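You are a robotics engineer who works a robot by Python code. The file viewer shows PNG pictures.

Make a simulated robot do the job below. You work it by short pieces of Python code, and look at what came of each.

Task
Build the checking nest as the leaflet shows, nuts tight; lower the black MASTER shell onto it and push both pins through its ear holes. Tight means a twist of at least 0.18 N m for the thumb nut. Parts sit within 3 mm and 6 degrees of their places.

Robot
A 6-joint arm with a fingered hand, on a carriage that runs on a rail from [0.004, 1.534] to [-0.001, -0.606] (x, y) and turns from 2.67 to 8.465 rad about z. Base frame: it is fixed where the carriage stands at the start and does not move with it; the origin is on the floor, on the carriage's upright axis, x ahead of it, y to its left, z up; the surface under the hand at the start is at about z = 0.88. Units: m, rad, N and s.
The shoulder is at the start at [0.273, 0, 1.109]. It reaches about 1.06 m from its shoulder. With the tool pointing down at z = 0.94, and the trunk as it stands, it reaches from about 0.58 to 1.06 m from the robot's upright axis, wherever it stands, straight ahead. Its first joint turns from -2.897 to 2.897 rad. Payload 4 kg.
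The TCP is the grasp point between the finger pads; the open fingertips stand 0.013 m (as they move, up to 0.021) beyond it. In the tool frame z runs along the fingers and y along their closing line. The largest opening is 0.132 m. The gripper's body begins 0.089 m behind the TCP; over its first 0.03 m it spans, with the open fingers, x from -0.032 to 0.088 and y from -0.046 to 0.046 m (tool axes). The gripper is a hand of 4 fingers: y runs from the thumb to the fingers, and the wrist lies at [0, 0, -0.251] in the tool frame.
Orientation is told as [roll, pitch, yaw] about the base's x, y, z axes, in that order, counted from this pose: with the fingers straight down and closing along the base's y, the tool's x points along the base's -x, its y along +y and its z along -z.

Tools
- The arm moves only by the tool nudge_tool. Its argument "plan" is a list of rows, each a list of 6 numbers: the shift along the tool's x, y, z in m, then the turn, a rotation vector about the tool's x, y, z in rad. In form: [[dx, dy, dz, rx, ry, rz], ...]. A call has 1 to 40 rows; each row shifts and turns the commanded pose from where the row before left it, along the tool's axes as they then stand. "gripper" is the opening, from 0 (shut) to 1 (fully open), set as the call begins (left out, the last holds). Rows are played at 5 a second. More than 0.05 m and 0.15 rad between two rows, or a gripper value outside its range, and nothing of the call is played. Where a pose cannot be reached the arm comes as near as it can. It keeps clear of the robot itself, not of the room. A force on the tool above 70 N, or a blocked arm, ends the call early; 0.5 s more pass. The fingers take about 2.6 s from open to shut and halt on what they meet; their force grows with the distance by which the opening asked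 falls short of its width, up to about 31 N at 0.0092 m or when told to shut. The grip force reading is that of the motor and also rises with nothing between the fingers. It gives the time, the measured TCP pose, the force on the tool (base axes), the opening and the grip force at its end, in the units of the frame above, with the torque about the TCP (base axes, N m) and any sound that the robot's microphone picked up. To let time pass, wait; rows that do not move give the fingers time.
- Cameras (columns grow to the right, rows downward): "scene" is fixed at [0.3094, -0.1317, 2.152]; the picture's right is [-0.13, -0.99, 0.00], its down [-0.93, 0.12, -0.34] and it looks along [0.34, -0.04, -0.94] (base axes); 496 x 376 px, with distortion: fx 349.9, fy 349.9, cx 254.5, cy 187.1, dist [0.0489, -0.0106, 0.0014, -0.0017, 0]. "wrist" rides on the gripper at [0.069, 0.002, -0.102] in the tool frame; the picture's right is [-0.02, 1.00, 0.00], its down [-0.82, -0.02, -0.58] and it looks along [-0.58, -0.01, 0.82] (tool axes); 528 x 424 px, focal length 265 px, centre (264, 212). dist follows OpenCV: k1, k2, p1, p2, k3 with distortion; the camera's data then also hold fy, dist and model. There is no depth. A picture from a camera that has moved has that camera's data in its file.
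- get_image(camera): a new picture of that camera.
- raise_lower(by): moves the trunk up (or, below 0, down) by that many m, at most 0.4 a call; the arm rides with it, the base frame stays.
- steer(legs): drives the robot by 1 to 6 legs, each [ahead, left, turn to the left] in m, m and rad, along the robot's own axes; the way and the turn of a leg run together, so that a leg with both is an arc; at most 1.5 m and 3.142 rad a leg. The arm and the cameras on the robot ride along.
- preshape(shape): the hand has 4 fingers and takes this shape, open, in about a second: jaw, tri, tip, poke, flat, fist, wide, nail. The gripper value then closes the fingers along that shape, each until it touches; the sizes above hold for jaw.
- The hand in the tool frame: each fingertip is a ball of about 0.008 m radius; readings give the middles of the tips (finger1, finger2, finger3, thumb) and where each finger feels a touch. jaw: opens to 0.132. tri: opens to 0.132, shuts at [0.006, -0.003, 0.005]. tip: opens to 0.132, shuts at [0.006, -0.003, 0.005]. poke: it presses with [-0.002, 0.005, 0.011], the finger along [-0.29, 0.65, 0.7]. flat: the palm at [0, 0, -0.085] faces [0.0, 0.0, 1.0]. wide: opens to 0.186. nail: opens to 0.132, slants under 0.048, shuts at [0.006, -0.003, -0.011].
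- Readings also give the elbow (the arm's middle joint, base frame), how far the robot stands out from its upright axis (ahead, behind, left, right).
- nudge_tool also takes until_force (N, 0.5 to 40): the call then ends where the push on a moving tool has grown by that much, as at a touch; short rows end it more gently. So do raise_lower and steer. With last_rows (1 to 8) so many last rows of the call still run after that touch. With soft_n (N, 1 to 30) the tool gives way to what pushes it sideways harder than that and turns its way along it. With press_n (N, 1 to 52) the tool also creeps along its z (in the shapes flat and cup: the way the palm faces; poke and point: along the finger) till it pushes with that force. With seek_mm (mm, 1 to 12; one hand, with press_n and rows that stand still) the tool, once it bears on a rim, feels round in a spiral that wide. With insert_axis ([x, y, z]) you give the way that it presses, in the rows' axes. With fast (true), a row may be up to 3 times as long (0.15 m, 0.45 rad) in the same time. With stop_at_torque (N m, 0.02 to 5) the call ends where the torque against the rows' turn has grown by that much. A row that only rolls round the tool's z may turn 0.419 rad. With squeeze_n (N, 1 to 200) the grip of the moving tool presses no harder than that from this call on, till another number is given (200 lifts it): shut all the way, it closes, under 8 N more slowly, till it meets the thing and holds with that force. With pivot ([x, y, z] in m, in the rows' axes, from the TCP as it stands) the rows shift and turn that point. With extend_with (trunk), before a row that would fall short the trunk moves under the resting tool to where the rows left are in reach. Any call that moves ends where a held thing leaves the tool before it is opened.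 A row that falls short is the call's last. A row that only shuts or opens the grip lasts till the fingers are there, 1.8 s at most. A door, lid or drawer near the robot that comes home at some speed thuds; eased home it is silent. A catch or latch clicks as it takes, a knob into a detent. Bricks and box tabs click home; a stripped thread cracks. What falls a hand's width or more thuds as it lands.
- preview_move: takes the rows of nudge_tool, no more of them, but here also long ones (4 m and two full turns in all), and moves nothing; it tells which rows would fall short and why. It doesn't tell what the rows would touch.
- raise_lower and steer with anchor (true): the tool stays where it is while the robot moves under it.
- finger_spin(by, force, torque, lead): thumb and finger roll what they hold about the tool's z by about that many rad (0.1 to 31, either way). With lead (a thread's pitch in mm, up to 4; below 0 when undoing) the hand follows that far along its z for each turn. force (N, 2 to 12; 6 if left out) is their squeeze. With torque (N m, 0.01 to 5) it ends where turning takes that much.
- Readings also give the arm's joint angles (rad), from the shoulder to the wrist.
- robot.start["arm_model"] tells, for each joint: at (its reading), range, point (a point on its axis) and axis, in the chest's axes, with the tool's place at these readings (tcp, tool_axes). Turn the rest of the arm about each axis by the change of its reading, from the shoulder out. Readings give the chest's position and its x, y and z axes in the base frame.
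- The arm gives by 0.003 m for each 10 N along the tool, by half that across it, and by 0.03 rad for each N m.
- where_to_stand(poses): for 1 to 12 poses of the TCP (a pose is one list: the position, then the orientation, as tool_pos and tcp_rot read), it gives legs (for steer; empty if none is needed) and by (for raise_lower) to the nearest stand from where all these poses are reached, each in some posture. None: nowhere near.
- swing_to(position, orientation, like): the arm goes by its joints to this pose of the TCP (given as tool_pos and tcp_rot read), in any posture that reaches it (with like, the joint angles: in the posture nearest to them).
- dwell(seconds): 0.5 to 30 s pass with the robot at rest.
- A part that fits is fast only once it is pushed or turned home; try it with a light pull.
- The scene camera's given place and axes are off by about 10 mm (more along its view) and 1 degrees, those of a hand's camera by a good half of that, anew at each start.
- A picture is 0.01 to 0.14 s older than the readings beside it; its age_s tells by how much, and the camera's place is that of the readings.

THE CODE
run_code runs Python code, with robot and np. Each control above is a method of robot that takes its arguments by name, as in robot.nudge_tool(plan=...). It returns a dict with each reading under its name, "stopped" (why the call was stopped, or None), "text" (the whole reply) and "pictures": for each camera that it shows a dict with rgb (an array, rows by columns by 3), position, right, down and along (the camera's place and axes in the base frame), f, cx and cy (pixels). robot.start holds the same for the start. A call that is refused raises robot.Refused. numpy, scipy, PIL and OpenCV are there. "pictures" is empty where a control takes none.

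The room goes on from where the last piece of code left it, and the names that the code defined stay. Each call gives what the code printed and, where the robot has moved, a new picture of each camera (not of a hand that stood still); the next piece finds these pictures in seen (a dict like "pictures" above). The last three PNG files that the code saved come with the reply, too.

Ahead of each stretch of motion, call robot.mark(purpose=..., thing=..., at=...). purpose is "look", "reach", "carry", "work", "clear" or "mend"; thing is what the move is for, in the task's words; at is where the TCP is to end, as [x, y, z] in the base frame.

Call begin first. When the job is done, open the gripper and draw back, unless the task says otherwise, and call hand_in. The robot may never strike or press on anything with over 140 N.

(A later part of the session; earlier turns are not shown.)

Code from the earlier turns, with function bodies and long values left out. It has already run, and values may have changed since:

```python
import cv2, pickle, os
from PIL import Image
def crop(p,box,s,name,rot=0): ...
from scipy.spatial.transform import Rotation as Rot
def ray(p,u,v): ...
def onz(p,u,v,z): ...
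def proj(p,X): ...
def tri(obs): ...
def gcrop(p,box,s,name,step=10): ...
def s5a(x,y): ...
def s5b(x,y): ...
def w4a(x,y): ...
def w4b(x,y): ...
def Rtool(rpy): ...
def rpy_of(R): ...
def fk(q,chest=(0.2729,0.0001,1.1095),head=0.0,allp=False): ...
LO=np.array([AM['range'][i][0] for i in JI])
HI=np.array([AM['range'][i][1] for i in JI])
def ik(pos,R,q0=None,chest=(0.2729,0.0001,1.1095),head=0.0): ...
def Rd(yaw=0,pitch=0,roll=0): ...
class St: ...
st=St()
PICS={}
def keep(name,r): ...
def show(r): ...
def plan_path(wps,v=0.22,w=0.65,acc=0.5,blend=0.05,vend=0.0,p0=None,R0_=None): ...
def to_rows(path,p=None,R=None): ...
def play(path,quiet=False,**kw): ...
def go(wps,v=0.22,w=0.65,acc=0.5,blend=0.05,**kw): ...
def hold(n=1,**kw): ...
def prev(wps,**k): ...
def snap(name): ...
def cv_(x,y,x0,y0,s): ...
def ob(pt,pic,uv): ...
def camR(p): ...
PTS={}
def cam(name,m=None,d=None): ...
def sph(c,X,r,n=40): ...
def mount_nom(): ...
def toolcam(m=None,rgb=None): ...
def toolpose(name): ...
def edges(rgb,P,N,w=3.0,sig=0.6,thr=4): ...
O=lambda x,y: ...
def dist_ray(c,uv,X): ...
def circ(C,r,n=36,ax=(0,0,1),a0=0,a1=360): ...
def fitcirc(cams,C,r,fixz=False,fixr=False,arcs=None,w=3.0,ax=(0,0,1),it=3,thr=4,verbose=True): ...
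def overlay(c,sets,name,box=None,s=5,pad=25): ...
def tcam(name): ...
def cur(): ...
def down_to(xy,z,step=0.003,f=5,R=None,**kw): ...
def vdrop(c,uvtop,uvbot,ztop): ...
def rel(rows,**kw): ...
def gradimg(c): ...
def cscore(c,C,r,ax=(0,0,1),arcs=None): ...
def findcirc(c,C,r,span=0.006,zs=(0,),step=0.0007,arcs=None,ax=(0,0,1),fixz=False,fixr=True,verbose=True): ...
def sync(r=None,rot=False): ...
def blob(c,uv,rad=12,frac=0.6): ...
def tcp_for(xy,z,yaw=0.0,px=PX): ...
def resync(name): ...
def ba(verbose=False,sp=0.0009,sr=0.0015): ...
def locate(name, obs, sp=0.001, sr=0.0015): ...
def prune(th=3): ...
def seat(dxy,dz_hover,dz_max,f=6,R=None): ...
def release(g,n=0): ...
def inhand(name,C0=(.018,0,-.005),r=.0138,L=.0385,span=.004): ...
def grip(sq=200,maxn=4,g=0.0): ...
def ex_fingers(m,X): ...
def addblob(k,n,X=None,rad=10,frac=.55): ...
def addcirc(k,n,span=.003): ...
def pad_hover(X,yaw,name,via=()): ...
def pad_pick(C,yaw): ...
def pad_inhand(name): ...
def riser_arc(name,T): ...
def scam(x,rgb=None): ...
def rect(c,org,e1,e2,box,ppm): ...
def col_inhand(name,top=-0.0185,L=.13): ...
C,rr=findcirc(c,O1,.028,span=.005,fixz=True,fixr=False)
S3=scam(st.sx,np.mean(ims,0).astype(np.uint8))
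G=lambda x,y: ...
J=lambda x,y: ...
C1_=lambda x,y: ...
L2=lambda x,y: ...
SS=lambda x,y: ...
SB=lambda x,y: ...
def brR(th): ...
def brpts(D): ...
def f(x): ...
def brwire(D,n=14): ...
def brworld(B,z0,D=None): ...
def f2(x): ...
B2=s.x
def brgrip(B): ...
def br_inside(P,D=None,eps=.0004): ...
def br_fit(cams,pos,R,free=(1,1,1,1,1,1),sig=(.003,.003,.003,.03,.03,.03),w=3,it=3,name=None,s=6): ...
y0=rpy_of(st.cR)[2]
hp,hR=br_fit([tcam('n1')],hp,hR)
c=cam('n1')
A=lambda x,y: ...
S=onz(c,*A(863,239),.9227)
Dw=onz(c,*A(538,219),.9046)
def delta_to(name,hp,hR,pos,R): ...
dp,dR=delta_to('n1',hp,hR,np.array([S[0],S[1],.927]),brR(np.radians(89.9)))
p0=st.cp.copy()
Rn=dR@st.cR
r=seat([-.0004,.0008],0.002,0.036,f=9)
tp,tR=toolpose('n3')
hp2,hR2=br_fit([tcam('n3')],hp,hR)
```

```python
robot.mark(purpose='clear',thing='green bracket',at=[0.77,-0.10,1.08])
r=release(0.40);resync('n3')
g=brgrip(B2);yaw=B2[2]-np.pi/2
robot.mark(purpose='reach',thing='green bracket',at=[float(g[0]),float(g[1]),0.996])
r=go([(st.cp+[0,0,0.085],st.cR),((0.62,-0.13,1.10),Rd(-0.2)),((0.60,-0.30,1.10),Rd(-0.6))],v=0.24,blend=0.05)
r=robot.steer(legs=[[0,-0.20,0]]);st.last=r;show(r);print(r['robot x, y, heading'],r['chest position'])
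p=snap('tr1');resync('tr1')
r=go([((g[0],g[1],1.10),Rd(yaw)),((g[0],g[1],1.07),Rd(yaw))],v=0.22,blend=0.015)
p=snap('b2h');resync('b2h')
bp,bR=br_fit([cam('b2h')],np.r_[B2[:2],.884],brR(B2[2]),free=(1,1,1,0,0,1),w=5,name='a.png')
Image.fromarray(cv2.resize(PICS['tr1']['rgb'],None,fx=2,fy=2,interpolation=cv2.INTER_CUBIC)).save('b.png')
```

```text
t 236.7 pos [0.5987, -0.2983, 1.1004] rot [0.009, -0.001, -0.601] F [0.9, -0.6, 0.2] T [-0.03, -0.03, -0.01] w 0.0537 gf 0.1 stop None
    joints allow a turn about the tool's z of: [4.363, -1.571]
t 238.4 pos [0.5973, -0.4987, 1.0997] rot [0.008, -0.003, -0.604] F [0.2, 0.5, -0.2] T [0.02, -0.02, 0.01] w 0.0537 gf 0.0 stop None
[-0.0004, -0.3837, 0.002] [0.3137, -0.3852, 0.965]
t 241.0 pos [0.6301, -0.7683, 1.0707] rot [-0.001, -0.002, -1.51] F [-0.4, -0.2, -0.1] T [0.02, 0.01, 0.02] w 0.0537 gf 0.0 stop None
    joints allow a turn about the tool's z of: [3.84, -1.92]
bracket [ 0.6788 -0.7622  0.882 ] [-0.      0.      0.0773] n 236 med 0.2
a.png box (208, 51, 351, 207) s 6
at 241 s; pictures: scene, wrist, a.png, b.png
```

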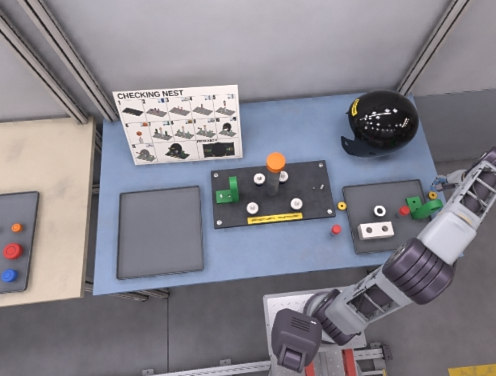

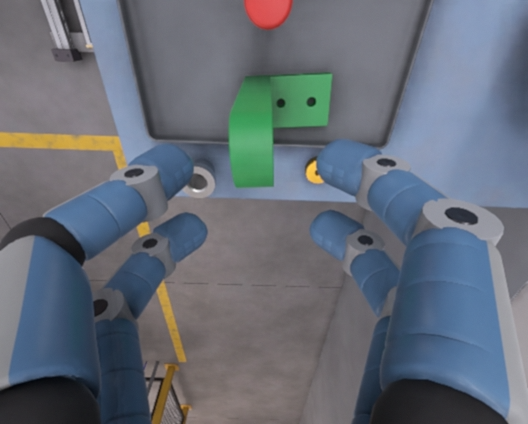

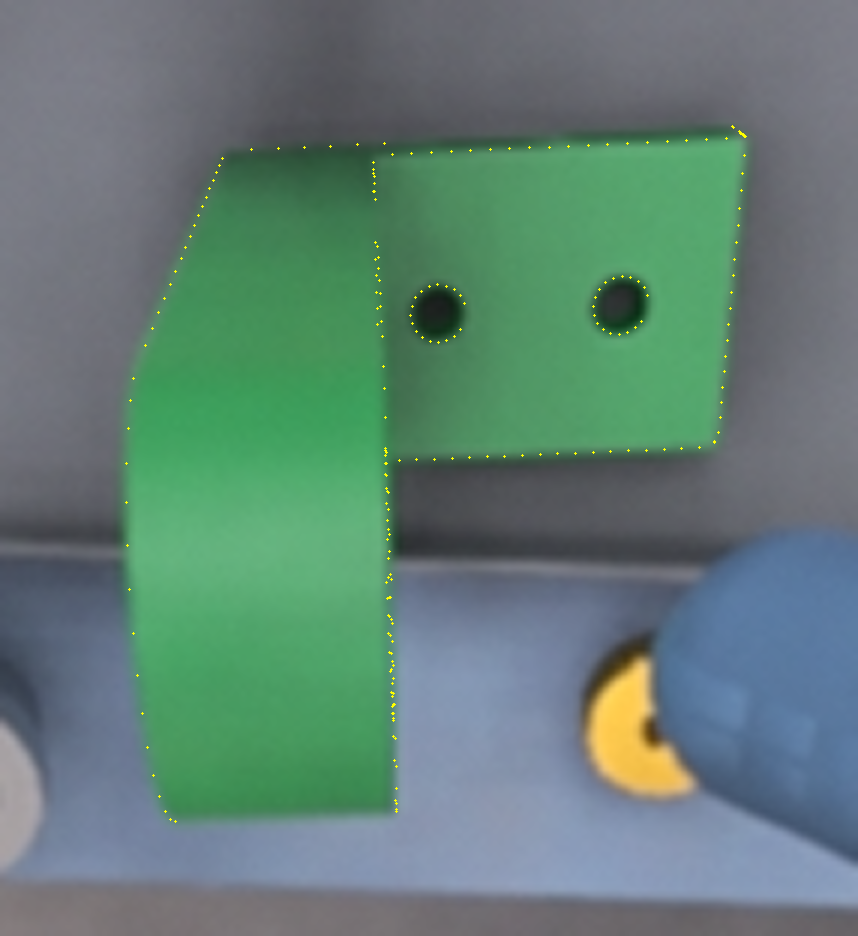

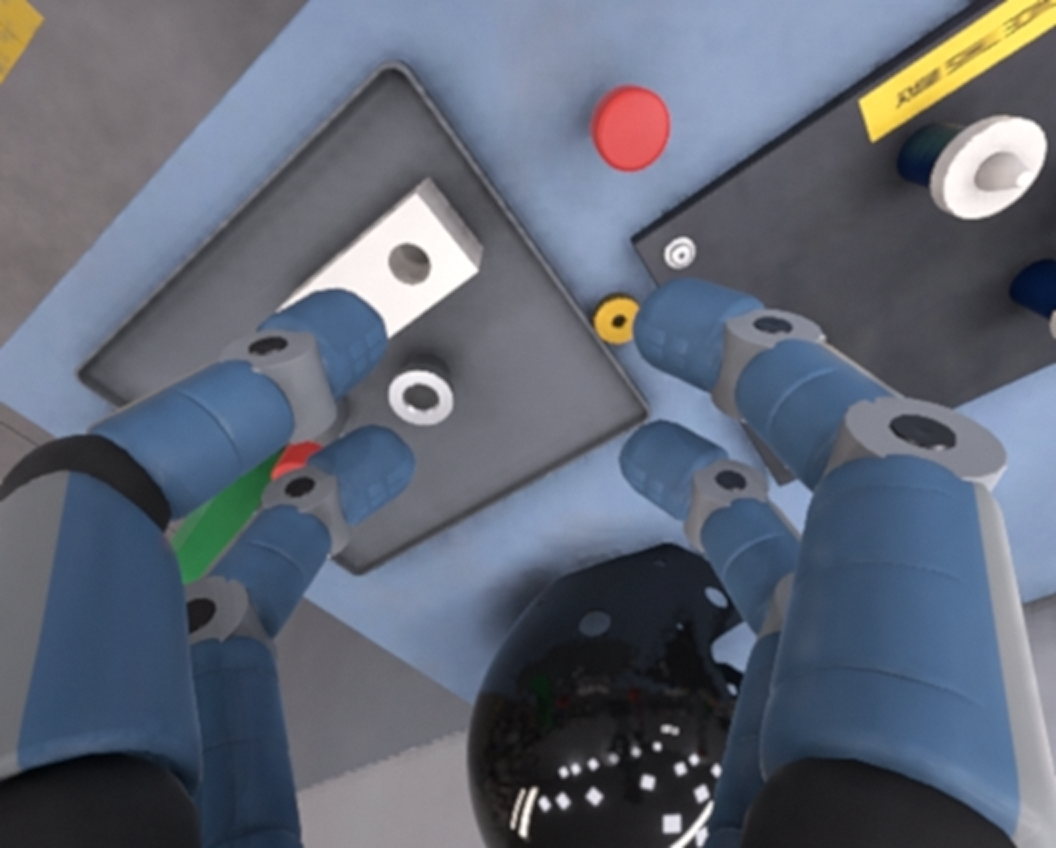

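```python
g=bp+bR@[-.052,0,0];yaw=np.arctan2(bR[1,0],bR[0,0])-np.pi/2
r=go([((g[0],g[1],1.045),Rd(yaw)),((g[0],g[1],0.995),Rd(yaw))],v=0.12,blend=0.01,gripper=0.36)
r=grip(200);print(r['fingertips'])
p=snap('b2g');tp,tR=toolpose('b2g')
hp,hR=br_fit([tcam('b2g')],tR.T@(bp-tp),tR.T@bR)
ex=Rot.from_matrix(hR).as_euler('xyz')[2]-np.pi/2
robot.mark(purpose='carry',thing='green bracket',at=[0.77,-0.375,1.009])
yf=-np.pi+ex
r=go([((st.cp[0],st.cp[1],1.125),Rd(yaw)),((0.67,-0.56,1.125),Rd(-2.4)),((0.725,-0.385,1.11),Rd(yf+.05)),((0.738,-0.375,1.049),Rd(yf))],v=0.2,acc=0.4,blend=0.04)
p=snap('o1');tp,tR=toolpose('o1');print(r['fingertips'])
hp,hR=br_fit([tcam('o1')],hp,hR)
c=cam('o1');overlay(c,[brworld([0,0,0],0)@(tR@hR).T+tp+tR@hp,np.array([PTS['studR'],PTS['dowelR']])],'a.png',box=(220,50,380,170),s=8)
```

```text
t 242.6 pos [0.6275, -0.7655, 0.9959] rot [-0.002, -0.002, -1.495] F [0.1, 0.3, 0.7] T [0.0, 0.02, 0.04] w 0.047 gf 0.1 stop None
    joints allow a turn about the tool's z of: [3.84, -1.92]
t 244.7 pos [0.6273, -0.7634, 0.9949] rot [-0.002, -0.002, -1.495] F [0.0, -0.2, 1.3] T [0.06, 0.01, 0.0] w 0.0185 gf 30.8 stop None
    mean force: [-0.19, 0.13, 0.1]
    touch: [[0.0188, 0.0139, 0.005], [-0.0193, 0.013, 0.0046], [-0.0187, -0.0121, 0.0036], [0.0193, -0.0099, 0.0039]]
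    joints allow a turn about the tool's z of: [3.84, -1.92]
[[0.0183, 0.0174, 0.0048], [-0.0182, 0.0166, 0.005], [-0.017, -0.0176, 0.0034], [0.0188, -0.0148, 0.0035]]
bracket [-0.0035  0.0529  0.1113] [3.1362 0.001  1.6122] n 150 med 0.16
t 249.2 pos [0.7394, -0.3749, 1.0501] rot [0.003, -0.003, -3.096] F [0.2, -0.4, -2.5] T [0.04, -0.01, -0.04] w 0.0185 gf 31.3 stop None
    touch: [[0.0191, 0.0139, 0.0049], [-0.0182, 0.0121, 0.0051], [-0.0192, -0.0115, 0.0032], [0.0181, -0.0098, 0.0041]]
    joints allow a turn about the tool's z of: [1.396, -4.538]
[[0.0183, 0.0174, 0.0048], [-0.0181, 0.0177, 0.0045], [-0.0179, -0.016, 0.0039], [0.0188, -0.0148, 0.0035]]
bracket [-0.0032  0.0521  0.1107] [ 3.1293 -0.0094  1.611 ] n 155 med 0.2
a.png box (220, 50, 380, 170) s 8
at 249 s; pictures: scene, wrist, a.png
```

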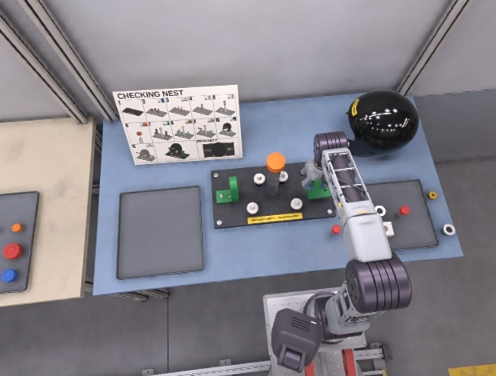

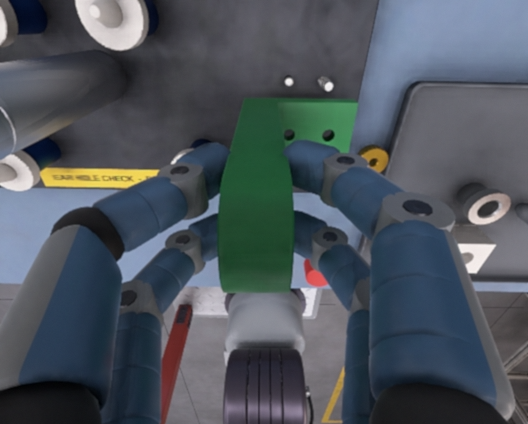

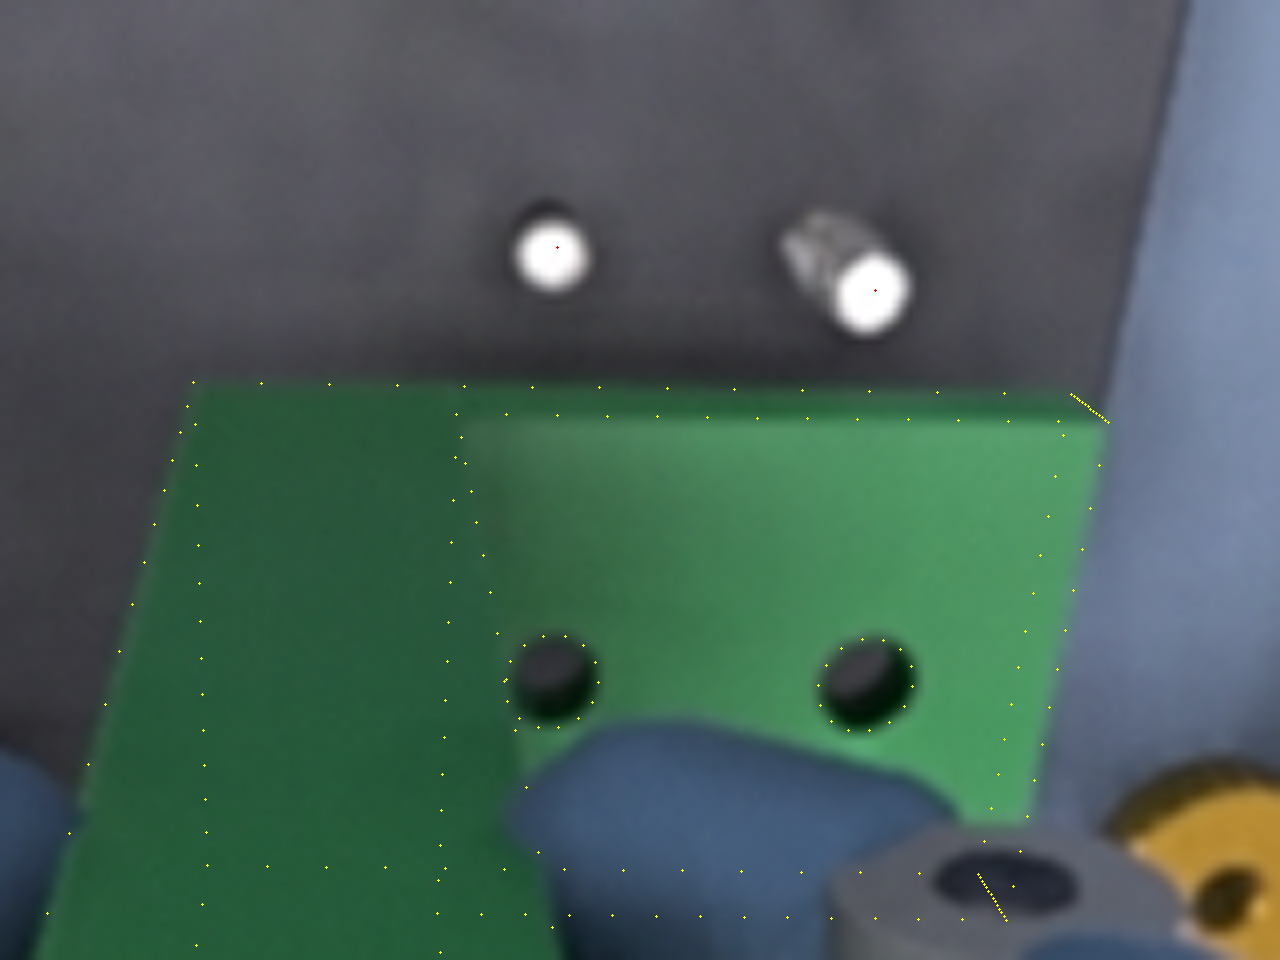

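```python
A=lambda x,y:cv_(x,y,220,50,8)
S=onz(c,*A(871,294),.9227);Dw=onz(c,*A(552,255),.9046);print(S,Dw)
ob('studR','o1',A(871,294));ob('dowelR','o1',A(552,255))
hp,hR=br_fit([tcam('o1')],[hp[0],hp[1],.112],hR,free=(1,1,0,1,1,1))
dp,dR=delta_to('o1',hp,hR,np.array([S[0],S[1],.927]),brR(np.radians(-90.1)));print(dp,Rot.from_matrix(dR).as_rotvec())
robot.mark(purpose='work',thing='green bracket',at=[0.767,-0.375,1.009])
p0=st.cp.copy();Rn=dR@st.cR
r=go([(p0+[dp[0],dp[1],-.001],Rn),(p0+dp,Rn)],v=0.07,blend=0.006)
p=snap('o2');tp,tR=toolpose('o2');print('stud hole at',tp+tR@hp,Rot.from_matrix(tR@hR).as_euler('xyz'))
overlay(cam('o2'),[brworld([0,0,0],0)@(tR@hR).T+tp+tR@hp,circ(S,.0038,20)],'a.png',box=(270,90,370,160),s=12)
```

```text
[ 0.7691 -0.4276  0.9227] [ 0.7691 -0.3974  0.9046]
bracket [-0.0036  0.0524  0.112 ] [ 3.1235 -0.0069  1.612 ] n 152 med 0.27
[ 0.0279 -0.0004 -0.012 ] [-0.0073 -0.0191 -0.005 ]
t 250.4 pos [0.7662, -0.3729, 1.0369] rot [0.006, 0.024, -3.105] F [-0.5, -0.4, -2.5] T [0.03, 0.0, -0.03] w 0.0185 gf 30.6 stop None
    touch: [[0.0196, 0.0131, 0.0046], [-0.0181, 0.012, 0.0046], [-0.0193, -0.0114, 0.0036], [0.018, -0.0097, 0.0042]]
    joints allow a turn about the tool's z of: [1.396, -4.538]
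stud hole at [ 0.7676 -0.4266  0.9251] [ 0.006   0.0018 -1.5783]
a.png box (270, 90, 370, 160) s 12
at 250 s; pictures: scene, wrist, a.png
```

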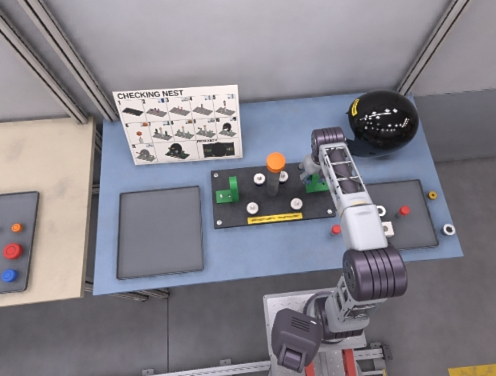

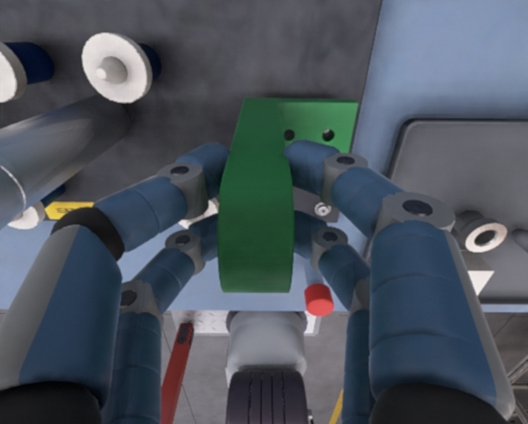

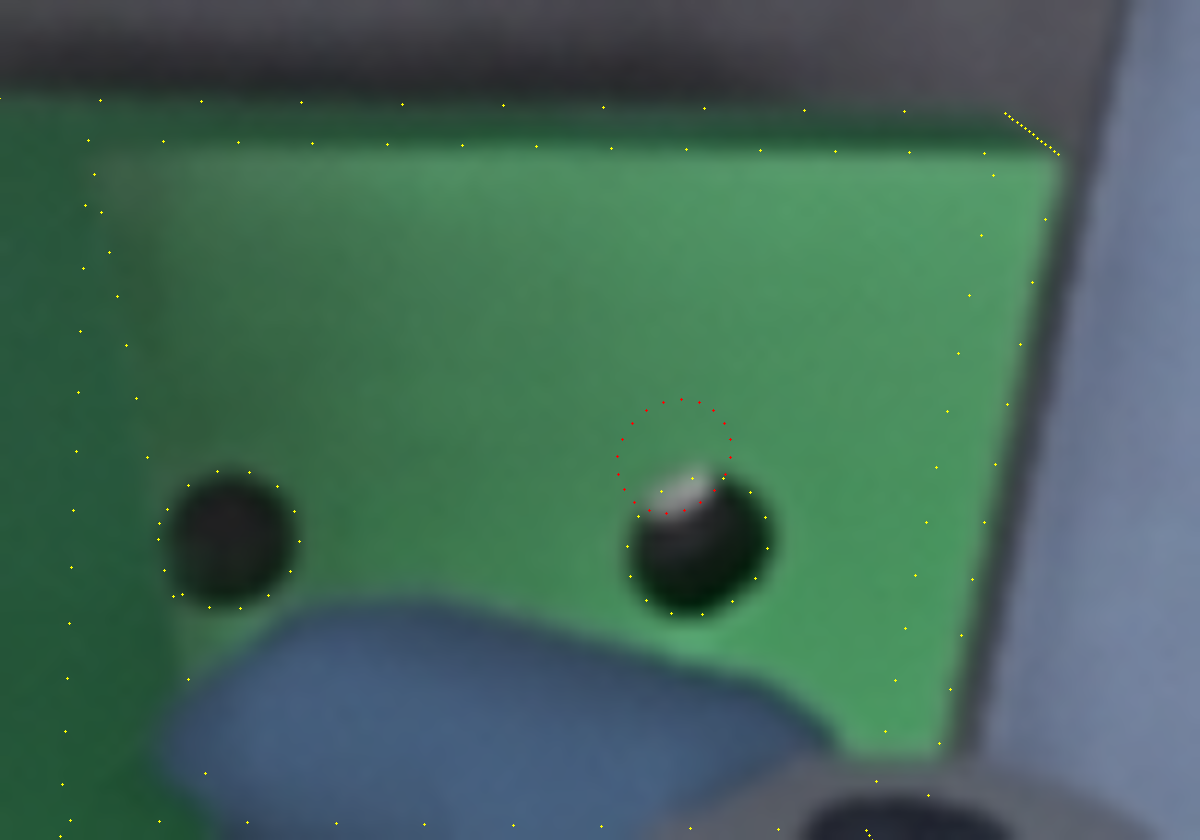

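```python
r=seat([.0011,-.0008],0.001,0.035,f=9)
p=snap('o3');tp,tR=toolpose('o3');hp2,hR2=br_fit([tcam('o3')],hp,hR);print('stud hole at',tp+tR@hp2,Rot.from_matrix(tR@hR2).as_euler('xyz'))
overlay(cam('o3'),[brworld([0,0,0],0)@(tR@hR2).T+tp+tR@hp2],'a.png',box=(220,50,380,170),s=6)
gcrop(cam('m1'),(20,0,110,60),12,'b.png',10)
gcrop(cam('j1'),(0,90,70,180),10,'c.png',10)
```

```text
t 253.7 pos [0.768, -0.375, 1.0063] rot [0.006, 0.024, -3.105] F [0.6, -0.1, 3.8] T [0.03, 0.09, 0.01] w 0.0192 gf 31.1 stop None
    touch: [[0.0192, 0.0144, 0.0049], [-0.0178, 0.0118, 0.0053], [-0.0188, -0.0123, 0.0038], [0.0195, -0.0097, 0.0045]]
    joints allow a turn about the tool's z of: [1.396, -4.538]
bracket [-0.0043  0.0523  0.1102] [ 3.1185 -0.0073  1.614 ] n 147 med 0.16
stud hole at [ 0.7681 -0.4286  0.8968] [ 0.0018  0.0006 -1.5797]
a.png box (220, 50, 380, 170) s 6
at 254 s; pictures: scene, wrist, a.png, b.png, c.png
```

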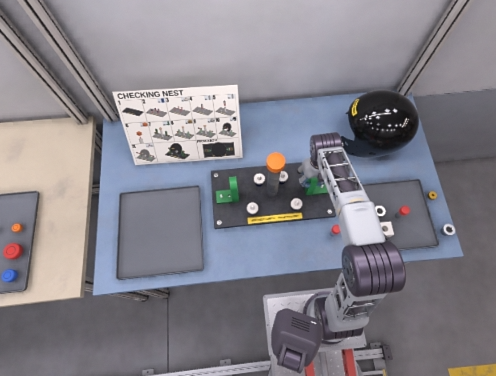

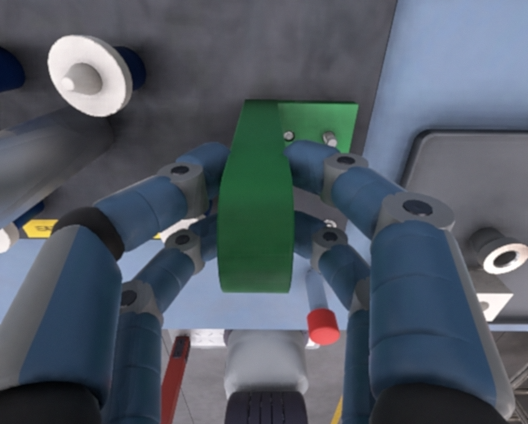

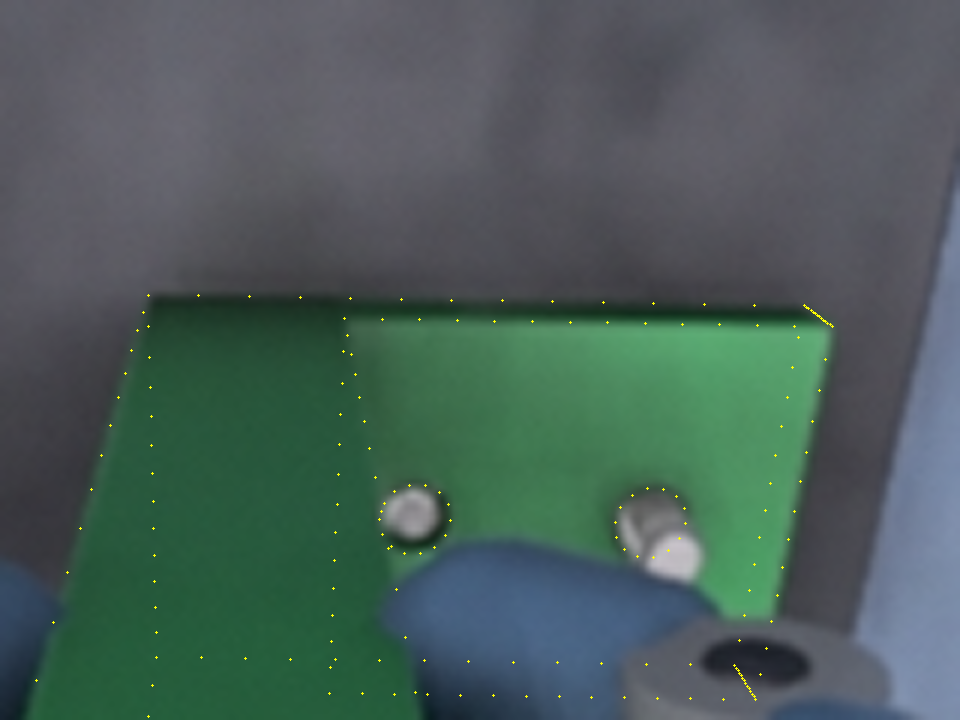

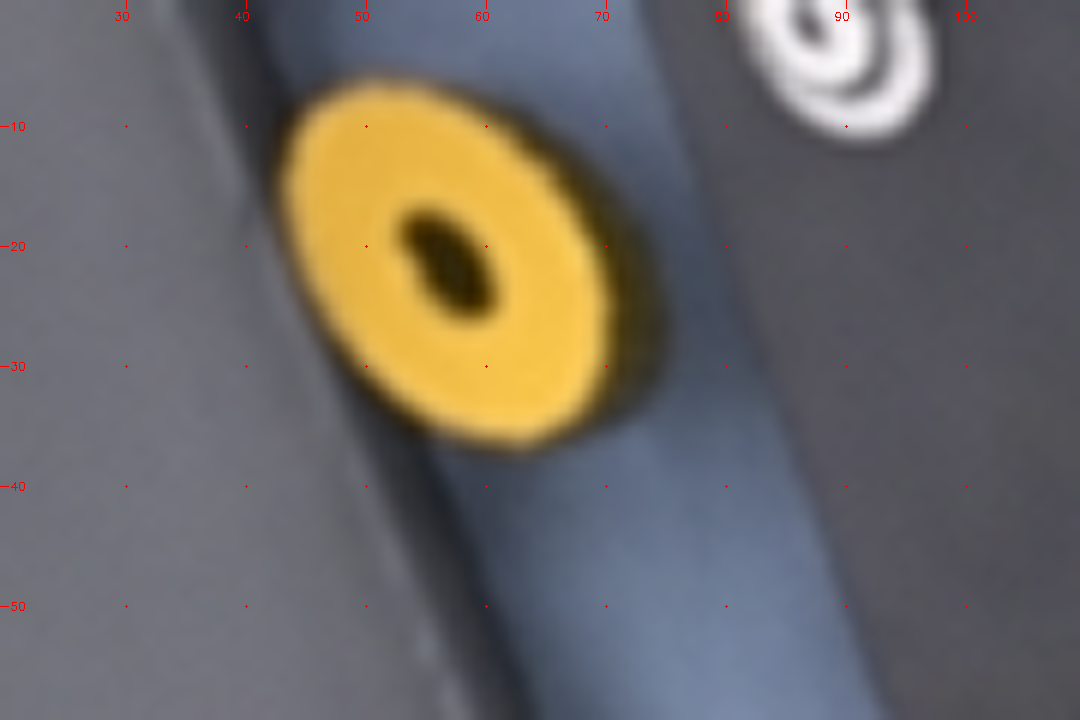

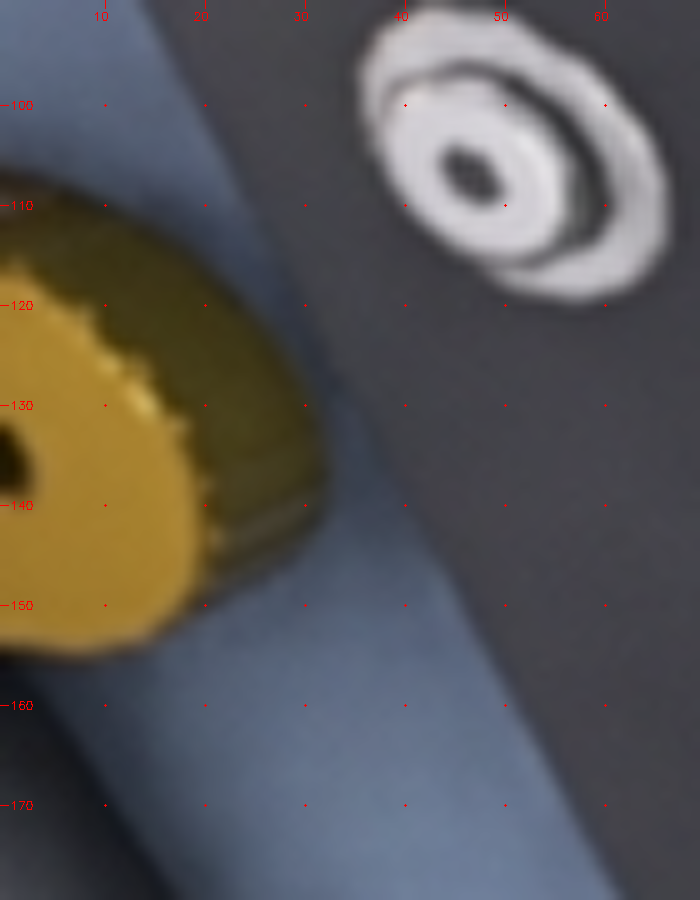

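```python
X,e=tri([(cam('m1'),56.8,21.5),(cam('tr1'),309,160.3),(S3,*SB(186,340))]);print(X,e)
N1,rn=fitcirc([cam('m1'),cam('l1'),cam('tr1'),cam('j1'),cam('b1h')],X,.016,w=3)
overlay(cam('j1'),[circ(N1,rn),circ([N1[0],N1[1],.88],rn)],'a.png',s=8,pad=10)
X,e=tri([(cam('b2h'),*cv_(657,731,208,51,6)),(S3,*SB(1187,219))]);print(X,e)
N2,_=fitcirc([cam('b2h'),S3],[X[0],X[1],N1[2]],rn,fixr=True,fixz=True,w=3)
X,e=tri([(cam('tr1'),210.3,198),(cam('o1'),488,208),(cam('o3'),505,259),(S3,*SB(604,395))]);print('bush1',X,e)
U1,ru=fitcirc([cam('tr1'),cam('o1'),cam('o2'),cam('o3')],X,.02,w=3)
U1i,rui=fitcirc([cam('tr1'),cam('o1'),cam('o2'),cam('o3')],U1,.010,w=3)
X,e=tri([(cam('tr1'),315,63),(cam('o3'),322,333),(S3,*SB(128,595))]);print('pin1',X,e)
PN1,rp=fitcirc([cam('tr1'),cam('o3'),cam('o2')],X,.016,w=3)
U2,_=fitcirc([S3,cam('b2h')],onz(S3,*SB(1367,598),U1[2]-.002),ru,fixr=True,w=3)
PN2,_=fitcirc([S3],onz(S3,*SB(880,384),PN1[2]+.002),rp,fixr=True,fixz=True,w=2)
gcrop(cam('o3'),(455,210,528,290),12,'b.png',10);gcrop(cam('o3'),(290,255,360,355),10,'c.png',10)
```

```text
[ 0.6931 -0.4933  0.8915] [array([-0.2, -0. ]), array([-0.3,  0.2]), array([-0.2,  0. ])]
circle [ 0.6931 -0.4932  0.8917] dia 0.0299 med 0.37 n 151
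a.png box (0, 96, 43, 165) s 8
[ 0.6874 -0.8173  0.9356] [array([ 1. , -0.8]), array([0.3, 0.2])]
circle [ 0.6888 -0.816   0.8917] dia 0.0299 med 0.34 n 63
bush1 [ 0.6521 -0.6175  0.9178] [array([-0.6,  0.7]), array([0.7, 1. ]), array([ 0.2, -1.2]), array([-0.5,  0.2])]
circle [ 0.6522 -0.6166  0.9189] dia 0.0403 med 0.24 n 170
circle [ 0.652  -0.6161  0.9179] dia 0.0207 med 0.39 n 157
pin1 [ 0.5915 -0.4385  0.9605] [array([0.8, 0.7]), array([0.9, 0.1]), array([-0.1,  0.3])]
circle [ 0.5919 -0.4392  0.963 ] dia 0.0292 med 0.27 n 118
circle [ 0.5605 -0.8464  0.9141] dia 0.0403 med 0.3 n 79
circle [ 0.6347 -0.6901  0.965 ] dia 0.0292 med 0.13 n 47
at 254 s; pictures: a.png, b.png, c.png
```

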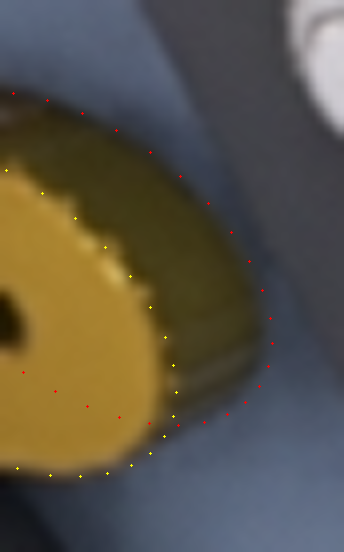

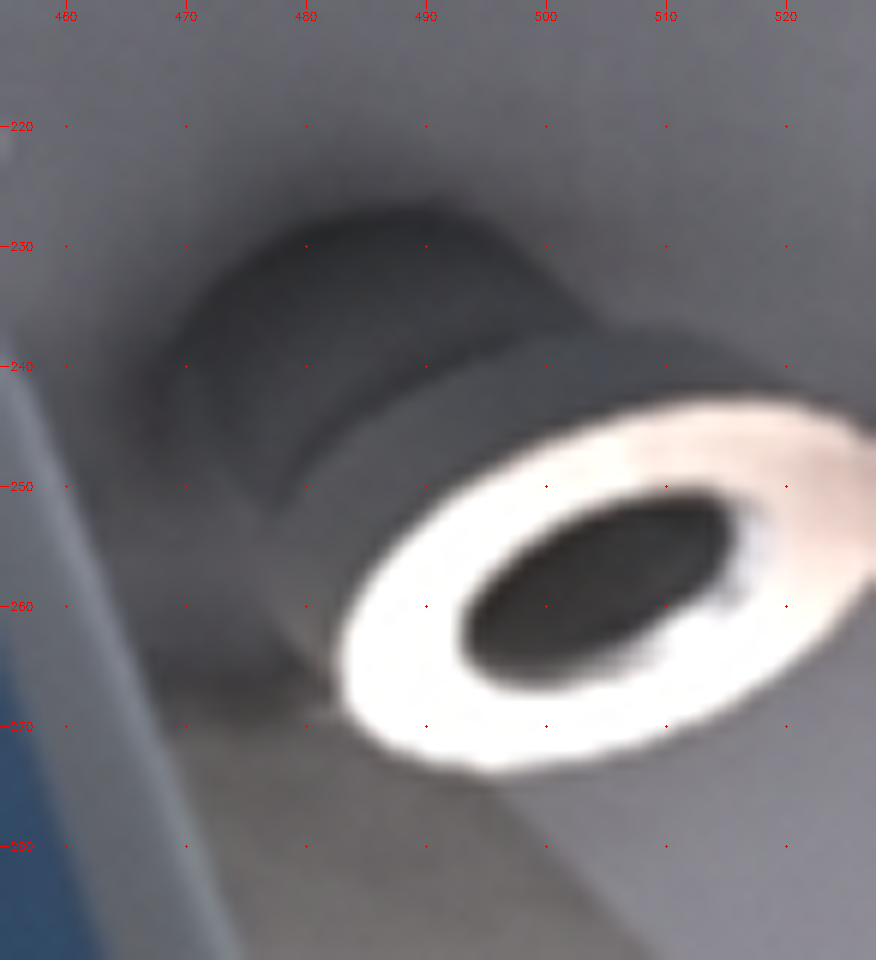

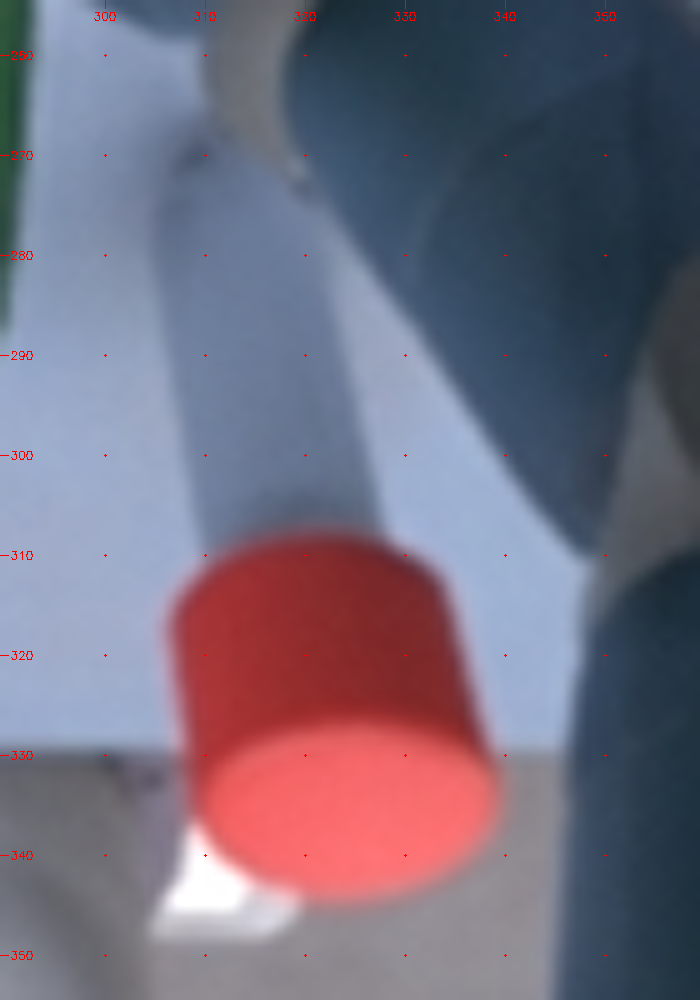

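```python
c=cam('o2');gcrop(c,(340,100,470,260),7,'a.png',10)
gcrop(cam('b2h'),(290,125,400,215),10,'b.png',10)
def pose_tilt(yaw,tilt):
    # tilt>0 leans the wrist toward the tool's -x side
    return Rd(yaw)@Rot.from_rotvec([0,tilt,0]).as_matrix()
print(pose_tilt(0,.5)[:,2])
def ikall(pos,R,cy,cz=0.9647,cx=0.3145):
    out=[]
    az=-np.arctan2(pos[1]-cy,pos[0]-cx)
    for j4,j5,j6 in[(0,1,-2.5),(0,1,0),(0,1,2.5),(1.5,1.2,-1.5),(-1.5,1.2,1.5),(1.5,1.2,1.5),(-1.5,1.2,-1.5)]:
        q,e=ik(np.array(pos),R,np.array([az,.3,1.7,j4,j5,j6]),chest=(cx,cy,cz))
        if e<1e-3 and not any(np.abs(q-o).max()<.02 for o in out): out.append(q)
    return out
def marg(q): return np.minimum(q-LO,HI-q).min()
def far_tcp(P,R): return np.array(P)-R@[-.018,0,.005]
def near_tcp(P,R): return np.array(P)-R@[.018,0,.005]
for cy in(-.6,-.385,-.2,0):
    print('carriage',cy)
    for nm,P,R,fn in[('L camdown',(.77,-.075,1.0235),pose_tilt(-np.pi/2,-np.pi/4),far_tcp),('L camup',(.77,-.075,1.0235),pose_tilt(np.pi/2,np.pi/4),near_tcp),
                     ('R camdown',(.77,-.40,1.0235),pose_tilt(np.pi/2,-np.pi/4),far_tcp),('R camup',(.77,-.40,1.0235),pose_tilt(-np.pi/2,np.pi/4),near_tcp)]:
        print('  ',nm,R[:,2].round(2),R[:,0].round(2),[q.round(2) for q in ikall(fn(P,R),R,cy)])
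```

```text
[-0.4794  0.     -0.8776]
carriage -0.6
   L camdown [ 0.   -0.71 -0.71] [-0.    0.71 -0.71] []
   L camup [-0.   -0.71 -0.71] [-0.   -0.71  0.71] []
   R camdown [ 0.    0.71 -0.71] [-0.   -0.71 -0.71] [array([-0.01,  0.2 ,  1.97, -2.26, -1.15, -0.45]), array([-0.01,  0.2 ,  1.98,  0.89,  1.15,  2.7 ])]
   R camup [-0.    0.71 -0.71] [-0.    0.71  0.71] [array([-0.01,  0.2 ,  1.97,  0.89,  1.15, -0.45])]
carriage -0.385
   L camdown [ 0.   -0.71 -0.71] [-0.    0.71 -0.71] [array([-0.84,  0.71,  1.14, -0.52,  1.88,  0.83])]
   L camup [-0.   -0.71 -0.71] [-0.   -0.71  0.71] [array([-0.84,  0.71,  1.14, -0.52,  1.88, -2.31])]
   R camdown [ 0.    0.71 -0.71] [-0.   -0.71 -0.71] [array([0.43, 0.3 , 1.84, 0.7 , 1.44, 2.46])]
   R camup [-0.    0.71 -0.71] [-0.    0.71  0.71] [array([ 0.43,  0.3 ,  1.84,  0.7 ,  1.44, -0.68])]
carriage -0.2
   L camdown [ 0.   -0.71 -0.71] [-0.    0.71 -0.71] [array([-0.61,  0.41,  1.66, -0.62,  1.59,  0.77])]
   L camup [-0.   -0.71 -0.71] [-0.   -0.71  0.71] [array([-0.61,  0.41,  1.66, -0.62,  1.59, -2.37])]
   R camdown [ 0.    0.71 -0.71] [-0.   -0.71 -0.71] [array([0.71, 0.52, 1.49, 0.57, 1.69, 2.33])]
   R camup [-0.    0.71 -0.71] [-0.    0.71  0.71] [array([ 0.71,  0.52,  1.49,  0.57,  1.69, -0.81])]
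carriage 0
   L camdown [ 0.   -0.71 -0.71] [-0.    0.71 -0.71] [array([-0.26,  0.23,  1.93, -0.78,  1.32,  0.59])]
   L camup [-0.   -0.71 -0.71] [-0.   -0.71  0.71] [array([-0.26,  0.23,  1.93, -0.78,  1.32, -2.55])]
   R camdown [ 0.    0.71 -0.71] [-0.   -0.71 -0.71] []
   R camup [-0.    0.71 -0.71] [-0.    0.71  0.71] []
at 254 s; pictures: a.png, b.png
```

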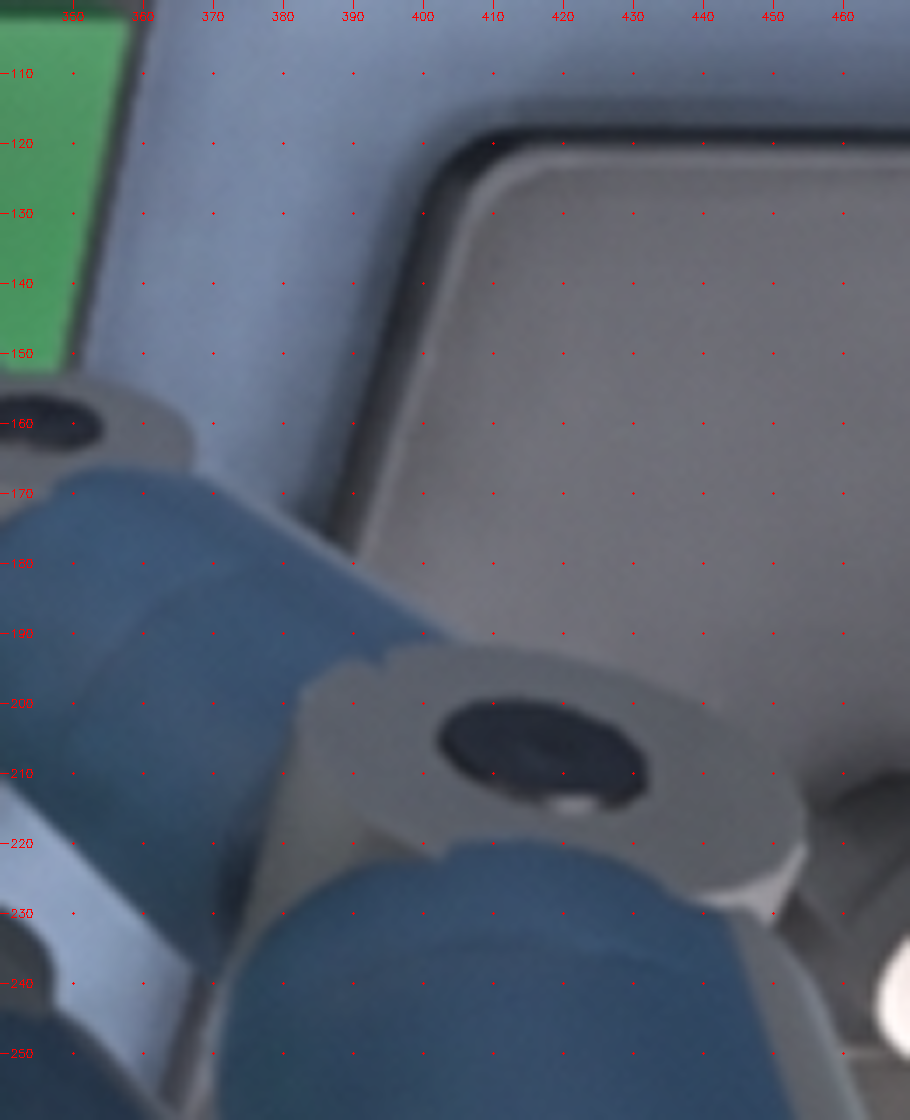

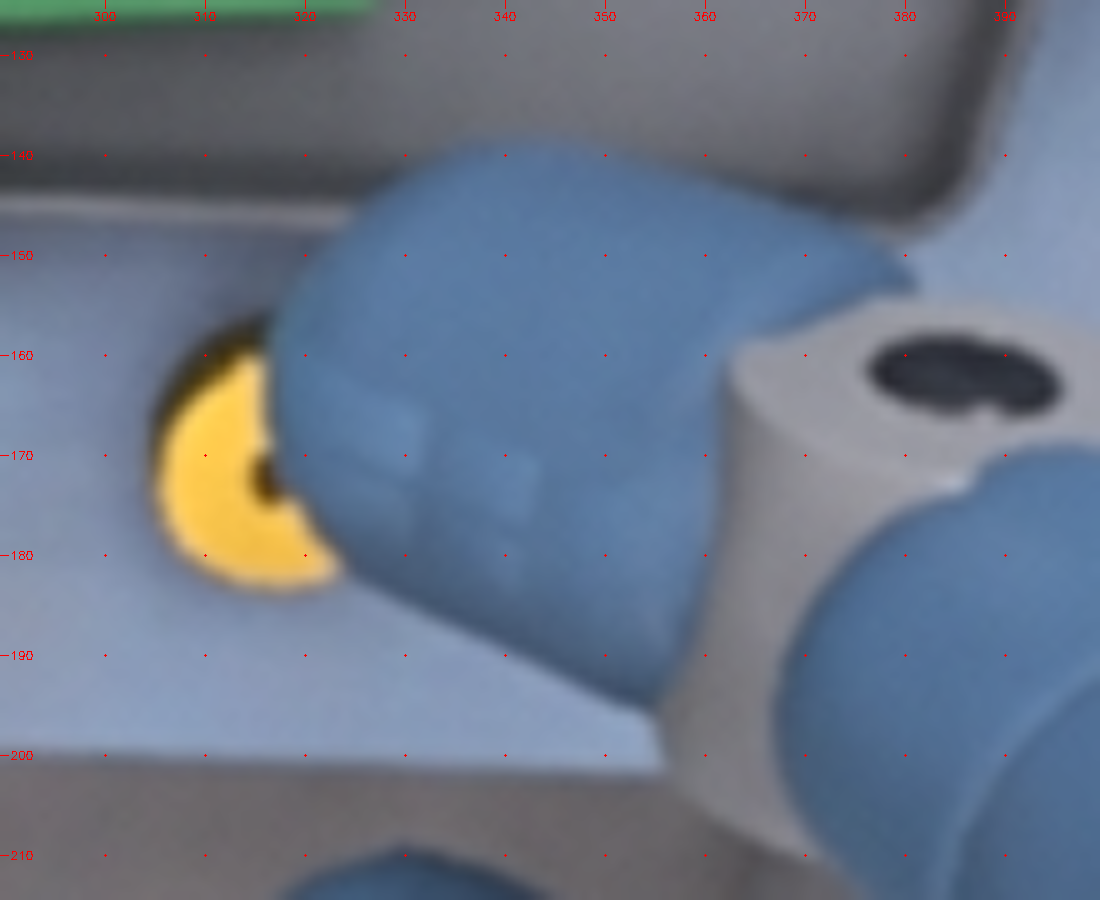

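```python
c=cam('o2')
for z in(.892,.896):
    print(z,'rim top',onz(c,398.3,155,z),onz(c,391.5,178,z),onz(c,369,246,z),'m1',onz(cam('m1'),*cv_(290,300,20,0,12),z),'tr1',onz(cam('tr1'),261,116,z))
print('outer foot',onz(c,392,155,.88),onz(c,386,175,.88),'plate edge',onz(c,356,120,.8965),onz(c,351,145,.8965))
c=cam('b2h');print('right rim',onz(c,300,145.2,.894),onz(c,320,146,.894),'edge',onz(c,320,200.7,.88))
gcrop(cam('tr1'),(260,100,350,220),9,'a.png',10)
```

```text
0.892 rim top [ 0.7339 -0.5095  0.892 ] [ 0.7089 -0.5097  0.892 ] [ 0.6159 -0.5079  0.892 ] m1 [ 0.6957 -0.5107  0.892 ] tr1 [ 0.6138 -0.5093  0.892 ]
0.896 rim top [ 0.7355 -0.5073  0.896 ] [ 0.7109 -0.5076  0.896 ] [ 0.6194 -0.5057  0.896 ] m1 [ 0.6957 -0.508   0.896 ] tr1 [ 0.613  -0.5086  0.896 ]
outer foot [ 0.7291 -0.5094  0.88  ] [ 0.7064 -0.5093  0.88  ] plate edge [ 0.7683 -0.4598  0.8965] [ 0.7453 -0.4597  0.8965]
right rim [ 0.6729 -0.8073  0.894 ] [ 0.6947 -0.8074  0.894 ] edge [ 0.7094 -0.887   0.88  ]
at 254 s; pictures: a.png
```

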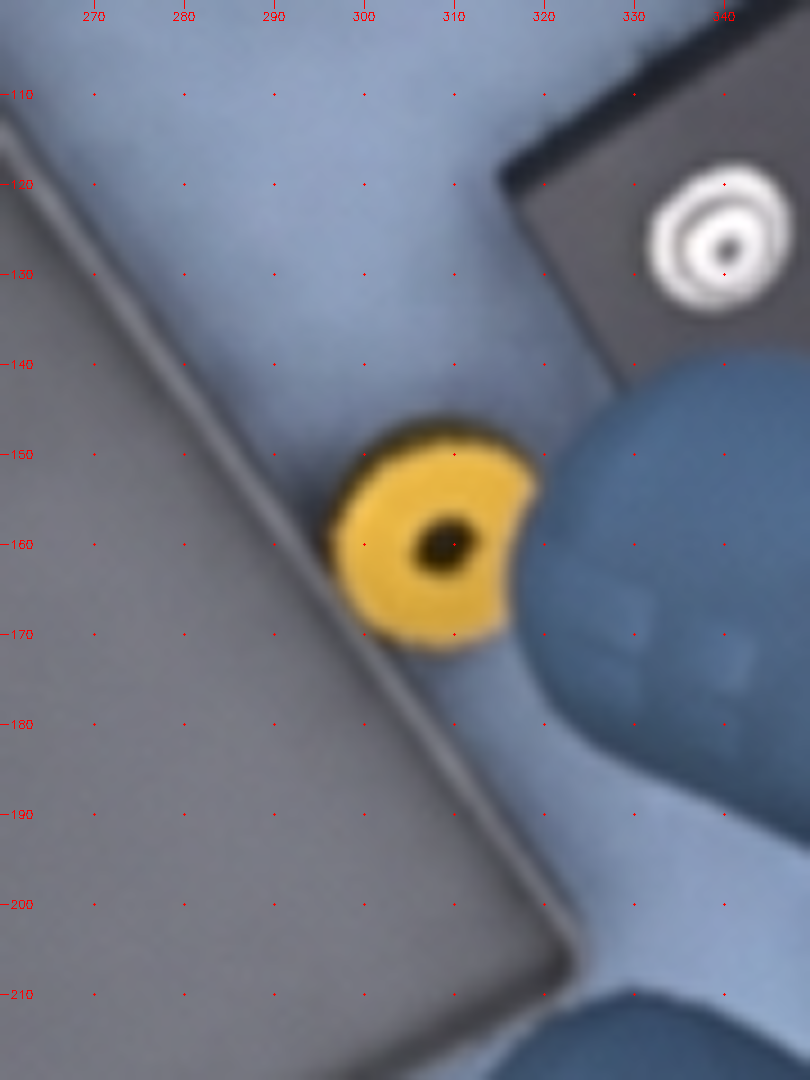

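```python
N2,_=fitcirc([cam('b2h')],onz(cam('b2h'),316.5,172.3,.892),.015,fixr=True,fixz=True,w=2,arcs=[[(90,280)]]);print(onz(S3,*SB(1187,219),.892))
robot.mark(purpose='clear',thing='green bracket',at=[0.768,-0.375,1.08])
r=release(0.36);resync('o3')
TN=np.radians(3);Rn=pose_tilt(-1.5*np.pi,TN)
robot.mark(purpose='reach',thing='thumb nut',at=list(map(float,far_tcp([N1[0],N1[1],.8895],Rn))))
r=go([(st.cp+[0,0,0.075],st.cR),(far_tcp([N1[0]+.005,N1[1]-.005,1.07],Rn),pose_tilt(-4.2,TN)),(far_tcp([N1[0],N1[1],0.99],Rn),Rn),(far_tcp([N1[0],N1[1],0.925],Rn),Rn)],v=0.2,w=0.8,blend=0.03,gripper=0.35)
p=snap('u1');resync('u1');tp,tR=toolpose('u1');c=cam('u1');print(r['joint angles'])
C,rr=findcirc(c,[N1[0],N1[1],.892],.015,span=.004,fixz=True,fixr=False);print(tR.T@(C-tp))
overlay(c,[circ(C,rr),circ([C[0],C[1],.88],rr),circ(C,.004)],'a.png',s=7,pad=40)
```

```text
circle [ 0.6983 -0.8391  0.892 ] dia 0.03 med 0.08 n 24
[ 0.7012 -0.8413  0.892 ]
Traceback (most recent call last):
  File "code100", line 7, in <module>
    r=go([(st.cp+[0,0,0.075],st.cR),(far_tcp([N1[0]+.005,N1[1]-.005,1.07],Rn),pose_tilt(-4.2,TN)),(far_tcp([N1[0],N1[1],0.99],Rn),Rn),(far_tcp([N1[0],N1[1],0.925],Rn),Rn)],v=0.2,w=0.8,blend=0.03,gripper=0.35)
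  File "code5", line 79, in go
    return play(plan_path(wps,v,w,acc,blend),**kw)
  File "code5", line 72, in play
    r=robot.nudge_tool(plan=to_rows(seg),**kw);st.last=r
Refused: row 4 steps farther than a row can; nothing moved
at 256 s; pictures: scene, wrist
```

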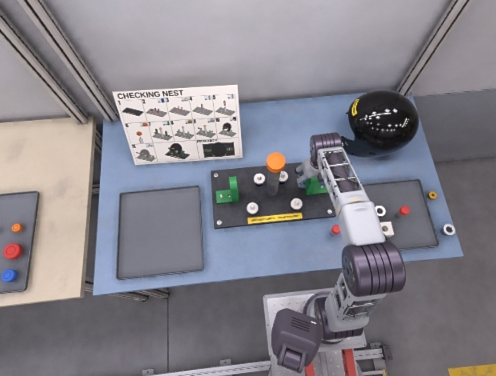

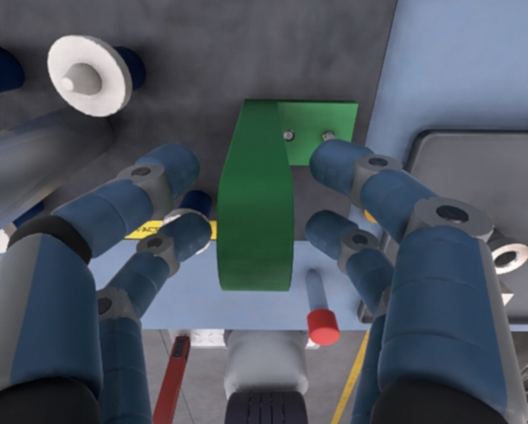

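```python
p=snap('o4');resync('o4')
r=go([(st.cp+[0,0,0.075],st.cR),(far_tcp([N1[0]+.005,N1[1]-.005,1.07],Rn),pose_tilt(-4.2,TN)),(far_tcp([N1[0],N1[1],0.99],Rn),Rn),(far_tcp([N1[0],N1[1],0.925],Rn),Rn)],v=0.2,w=0.72,blend=0.03,gripper=0.35)
p=snap('u1');resync('u1');tp,tR=toolpose('u1');c=cam('u1');print(r['joint angles'])
C,rr=findcirc(c,[N1[0],N1[1],.892],.015,span=.004,fixz=True,fixr=False);print(tR.T@(C-tp))
overlay(c,[circ(C,rr),circ([C[0],C[1],.88],rr),circ(C,.004)],'a.png',s=7,pad=40)
```

```text
t 259.8 pos [0.6925, -0.5109, 0.9294] rot [0.006, 0.052, 1.574] F [-0.9, 0.2, 0.6] T [-0.03, -0.01, 0.03] w 0.0467 gf 0.1 stop None
    joints allow a turn about the tool's z of: [0.0, -5.76]
[0.284, 0.089, 0.0, 2.161, -0.066, 0.881, 2.894]
circle [ 0.6918 -0.4918  0.892 ] dia 0.0295 med 0.09 n 47
[-0.0208  0.001   0.0341]
a.png box (195, 132, 324, 263) s 7
at 260 s; pictures: scene, wrist, a.png
```

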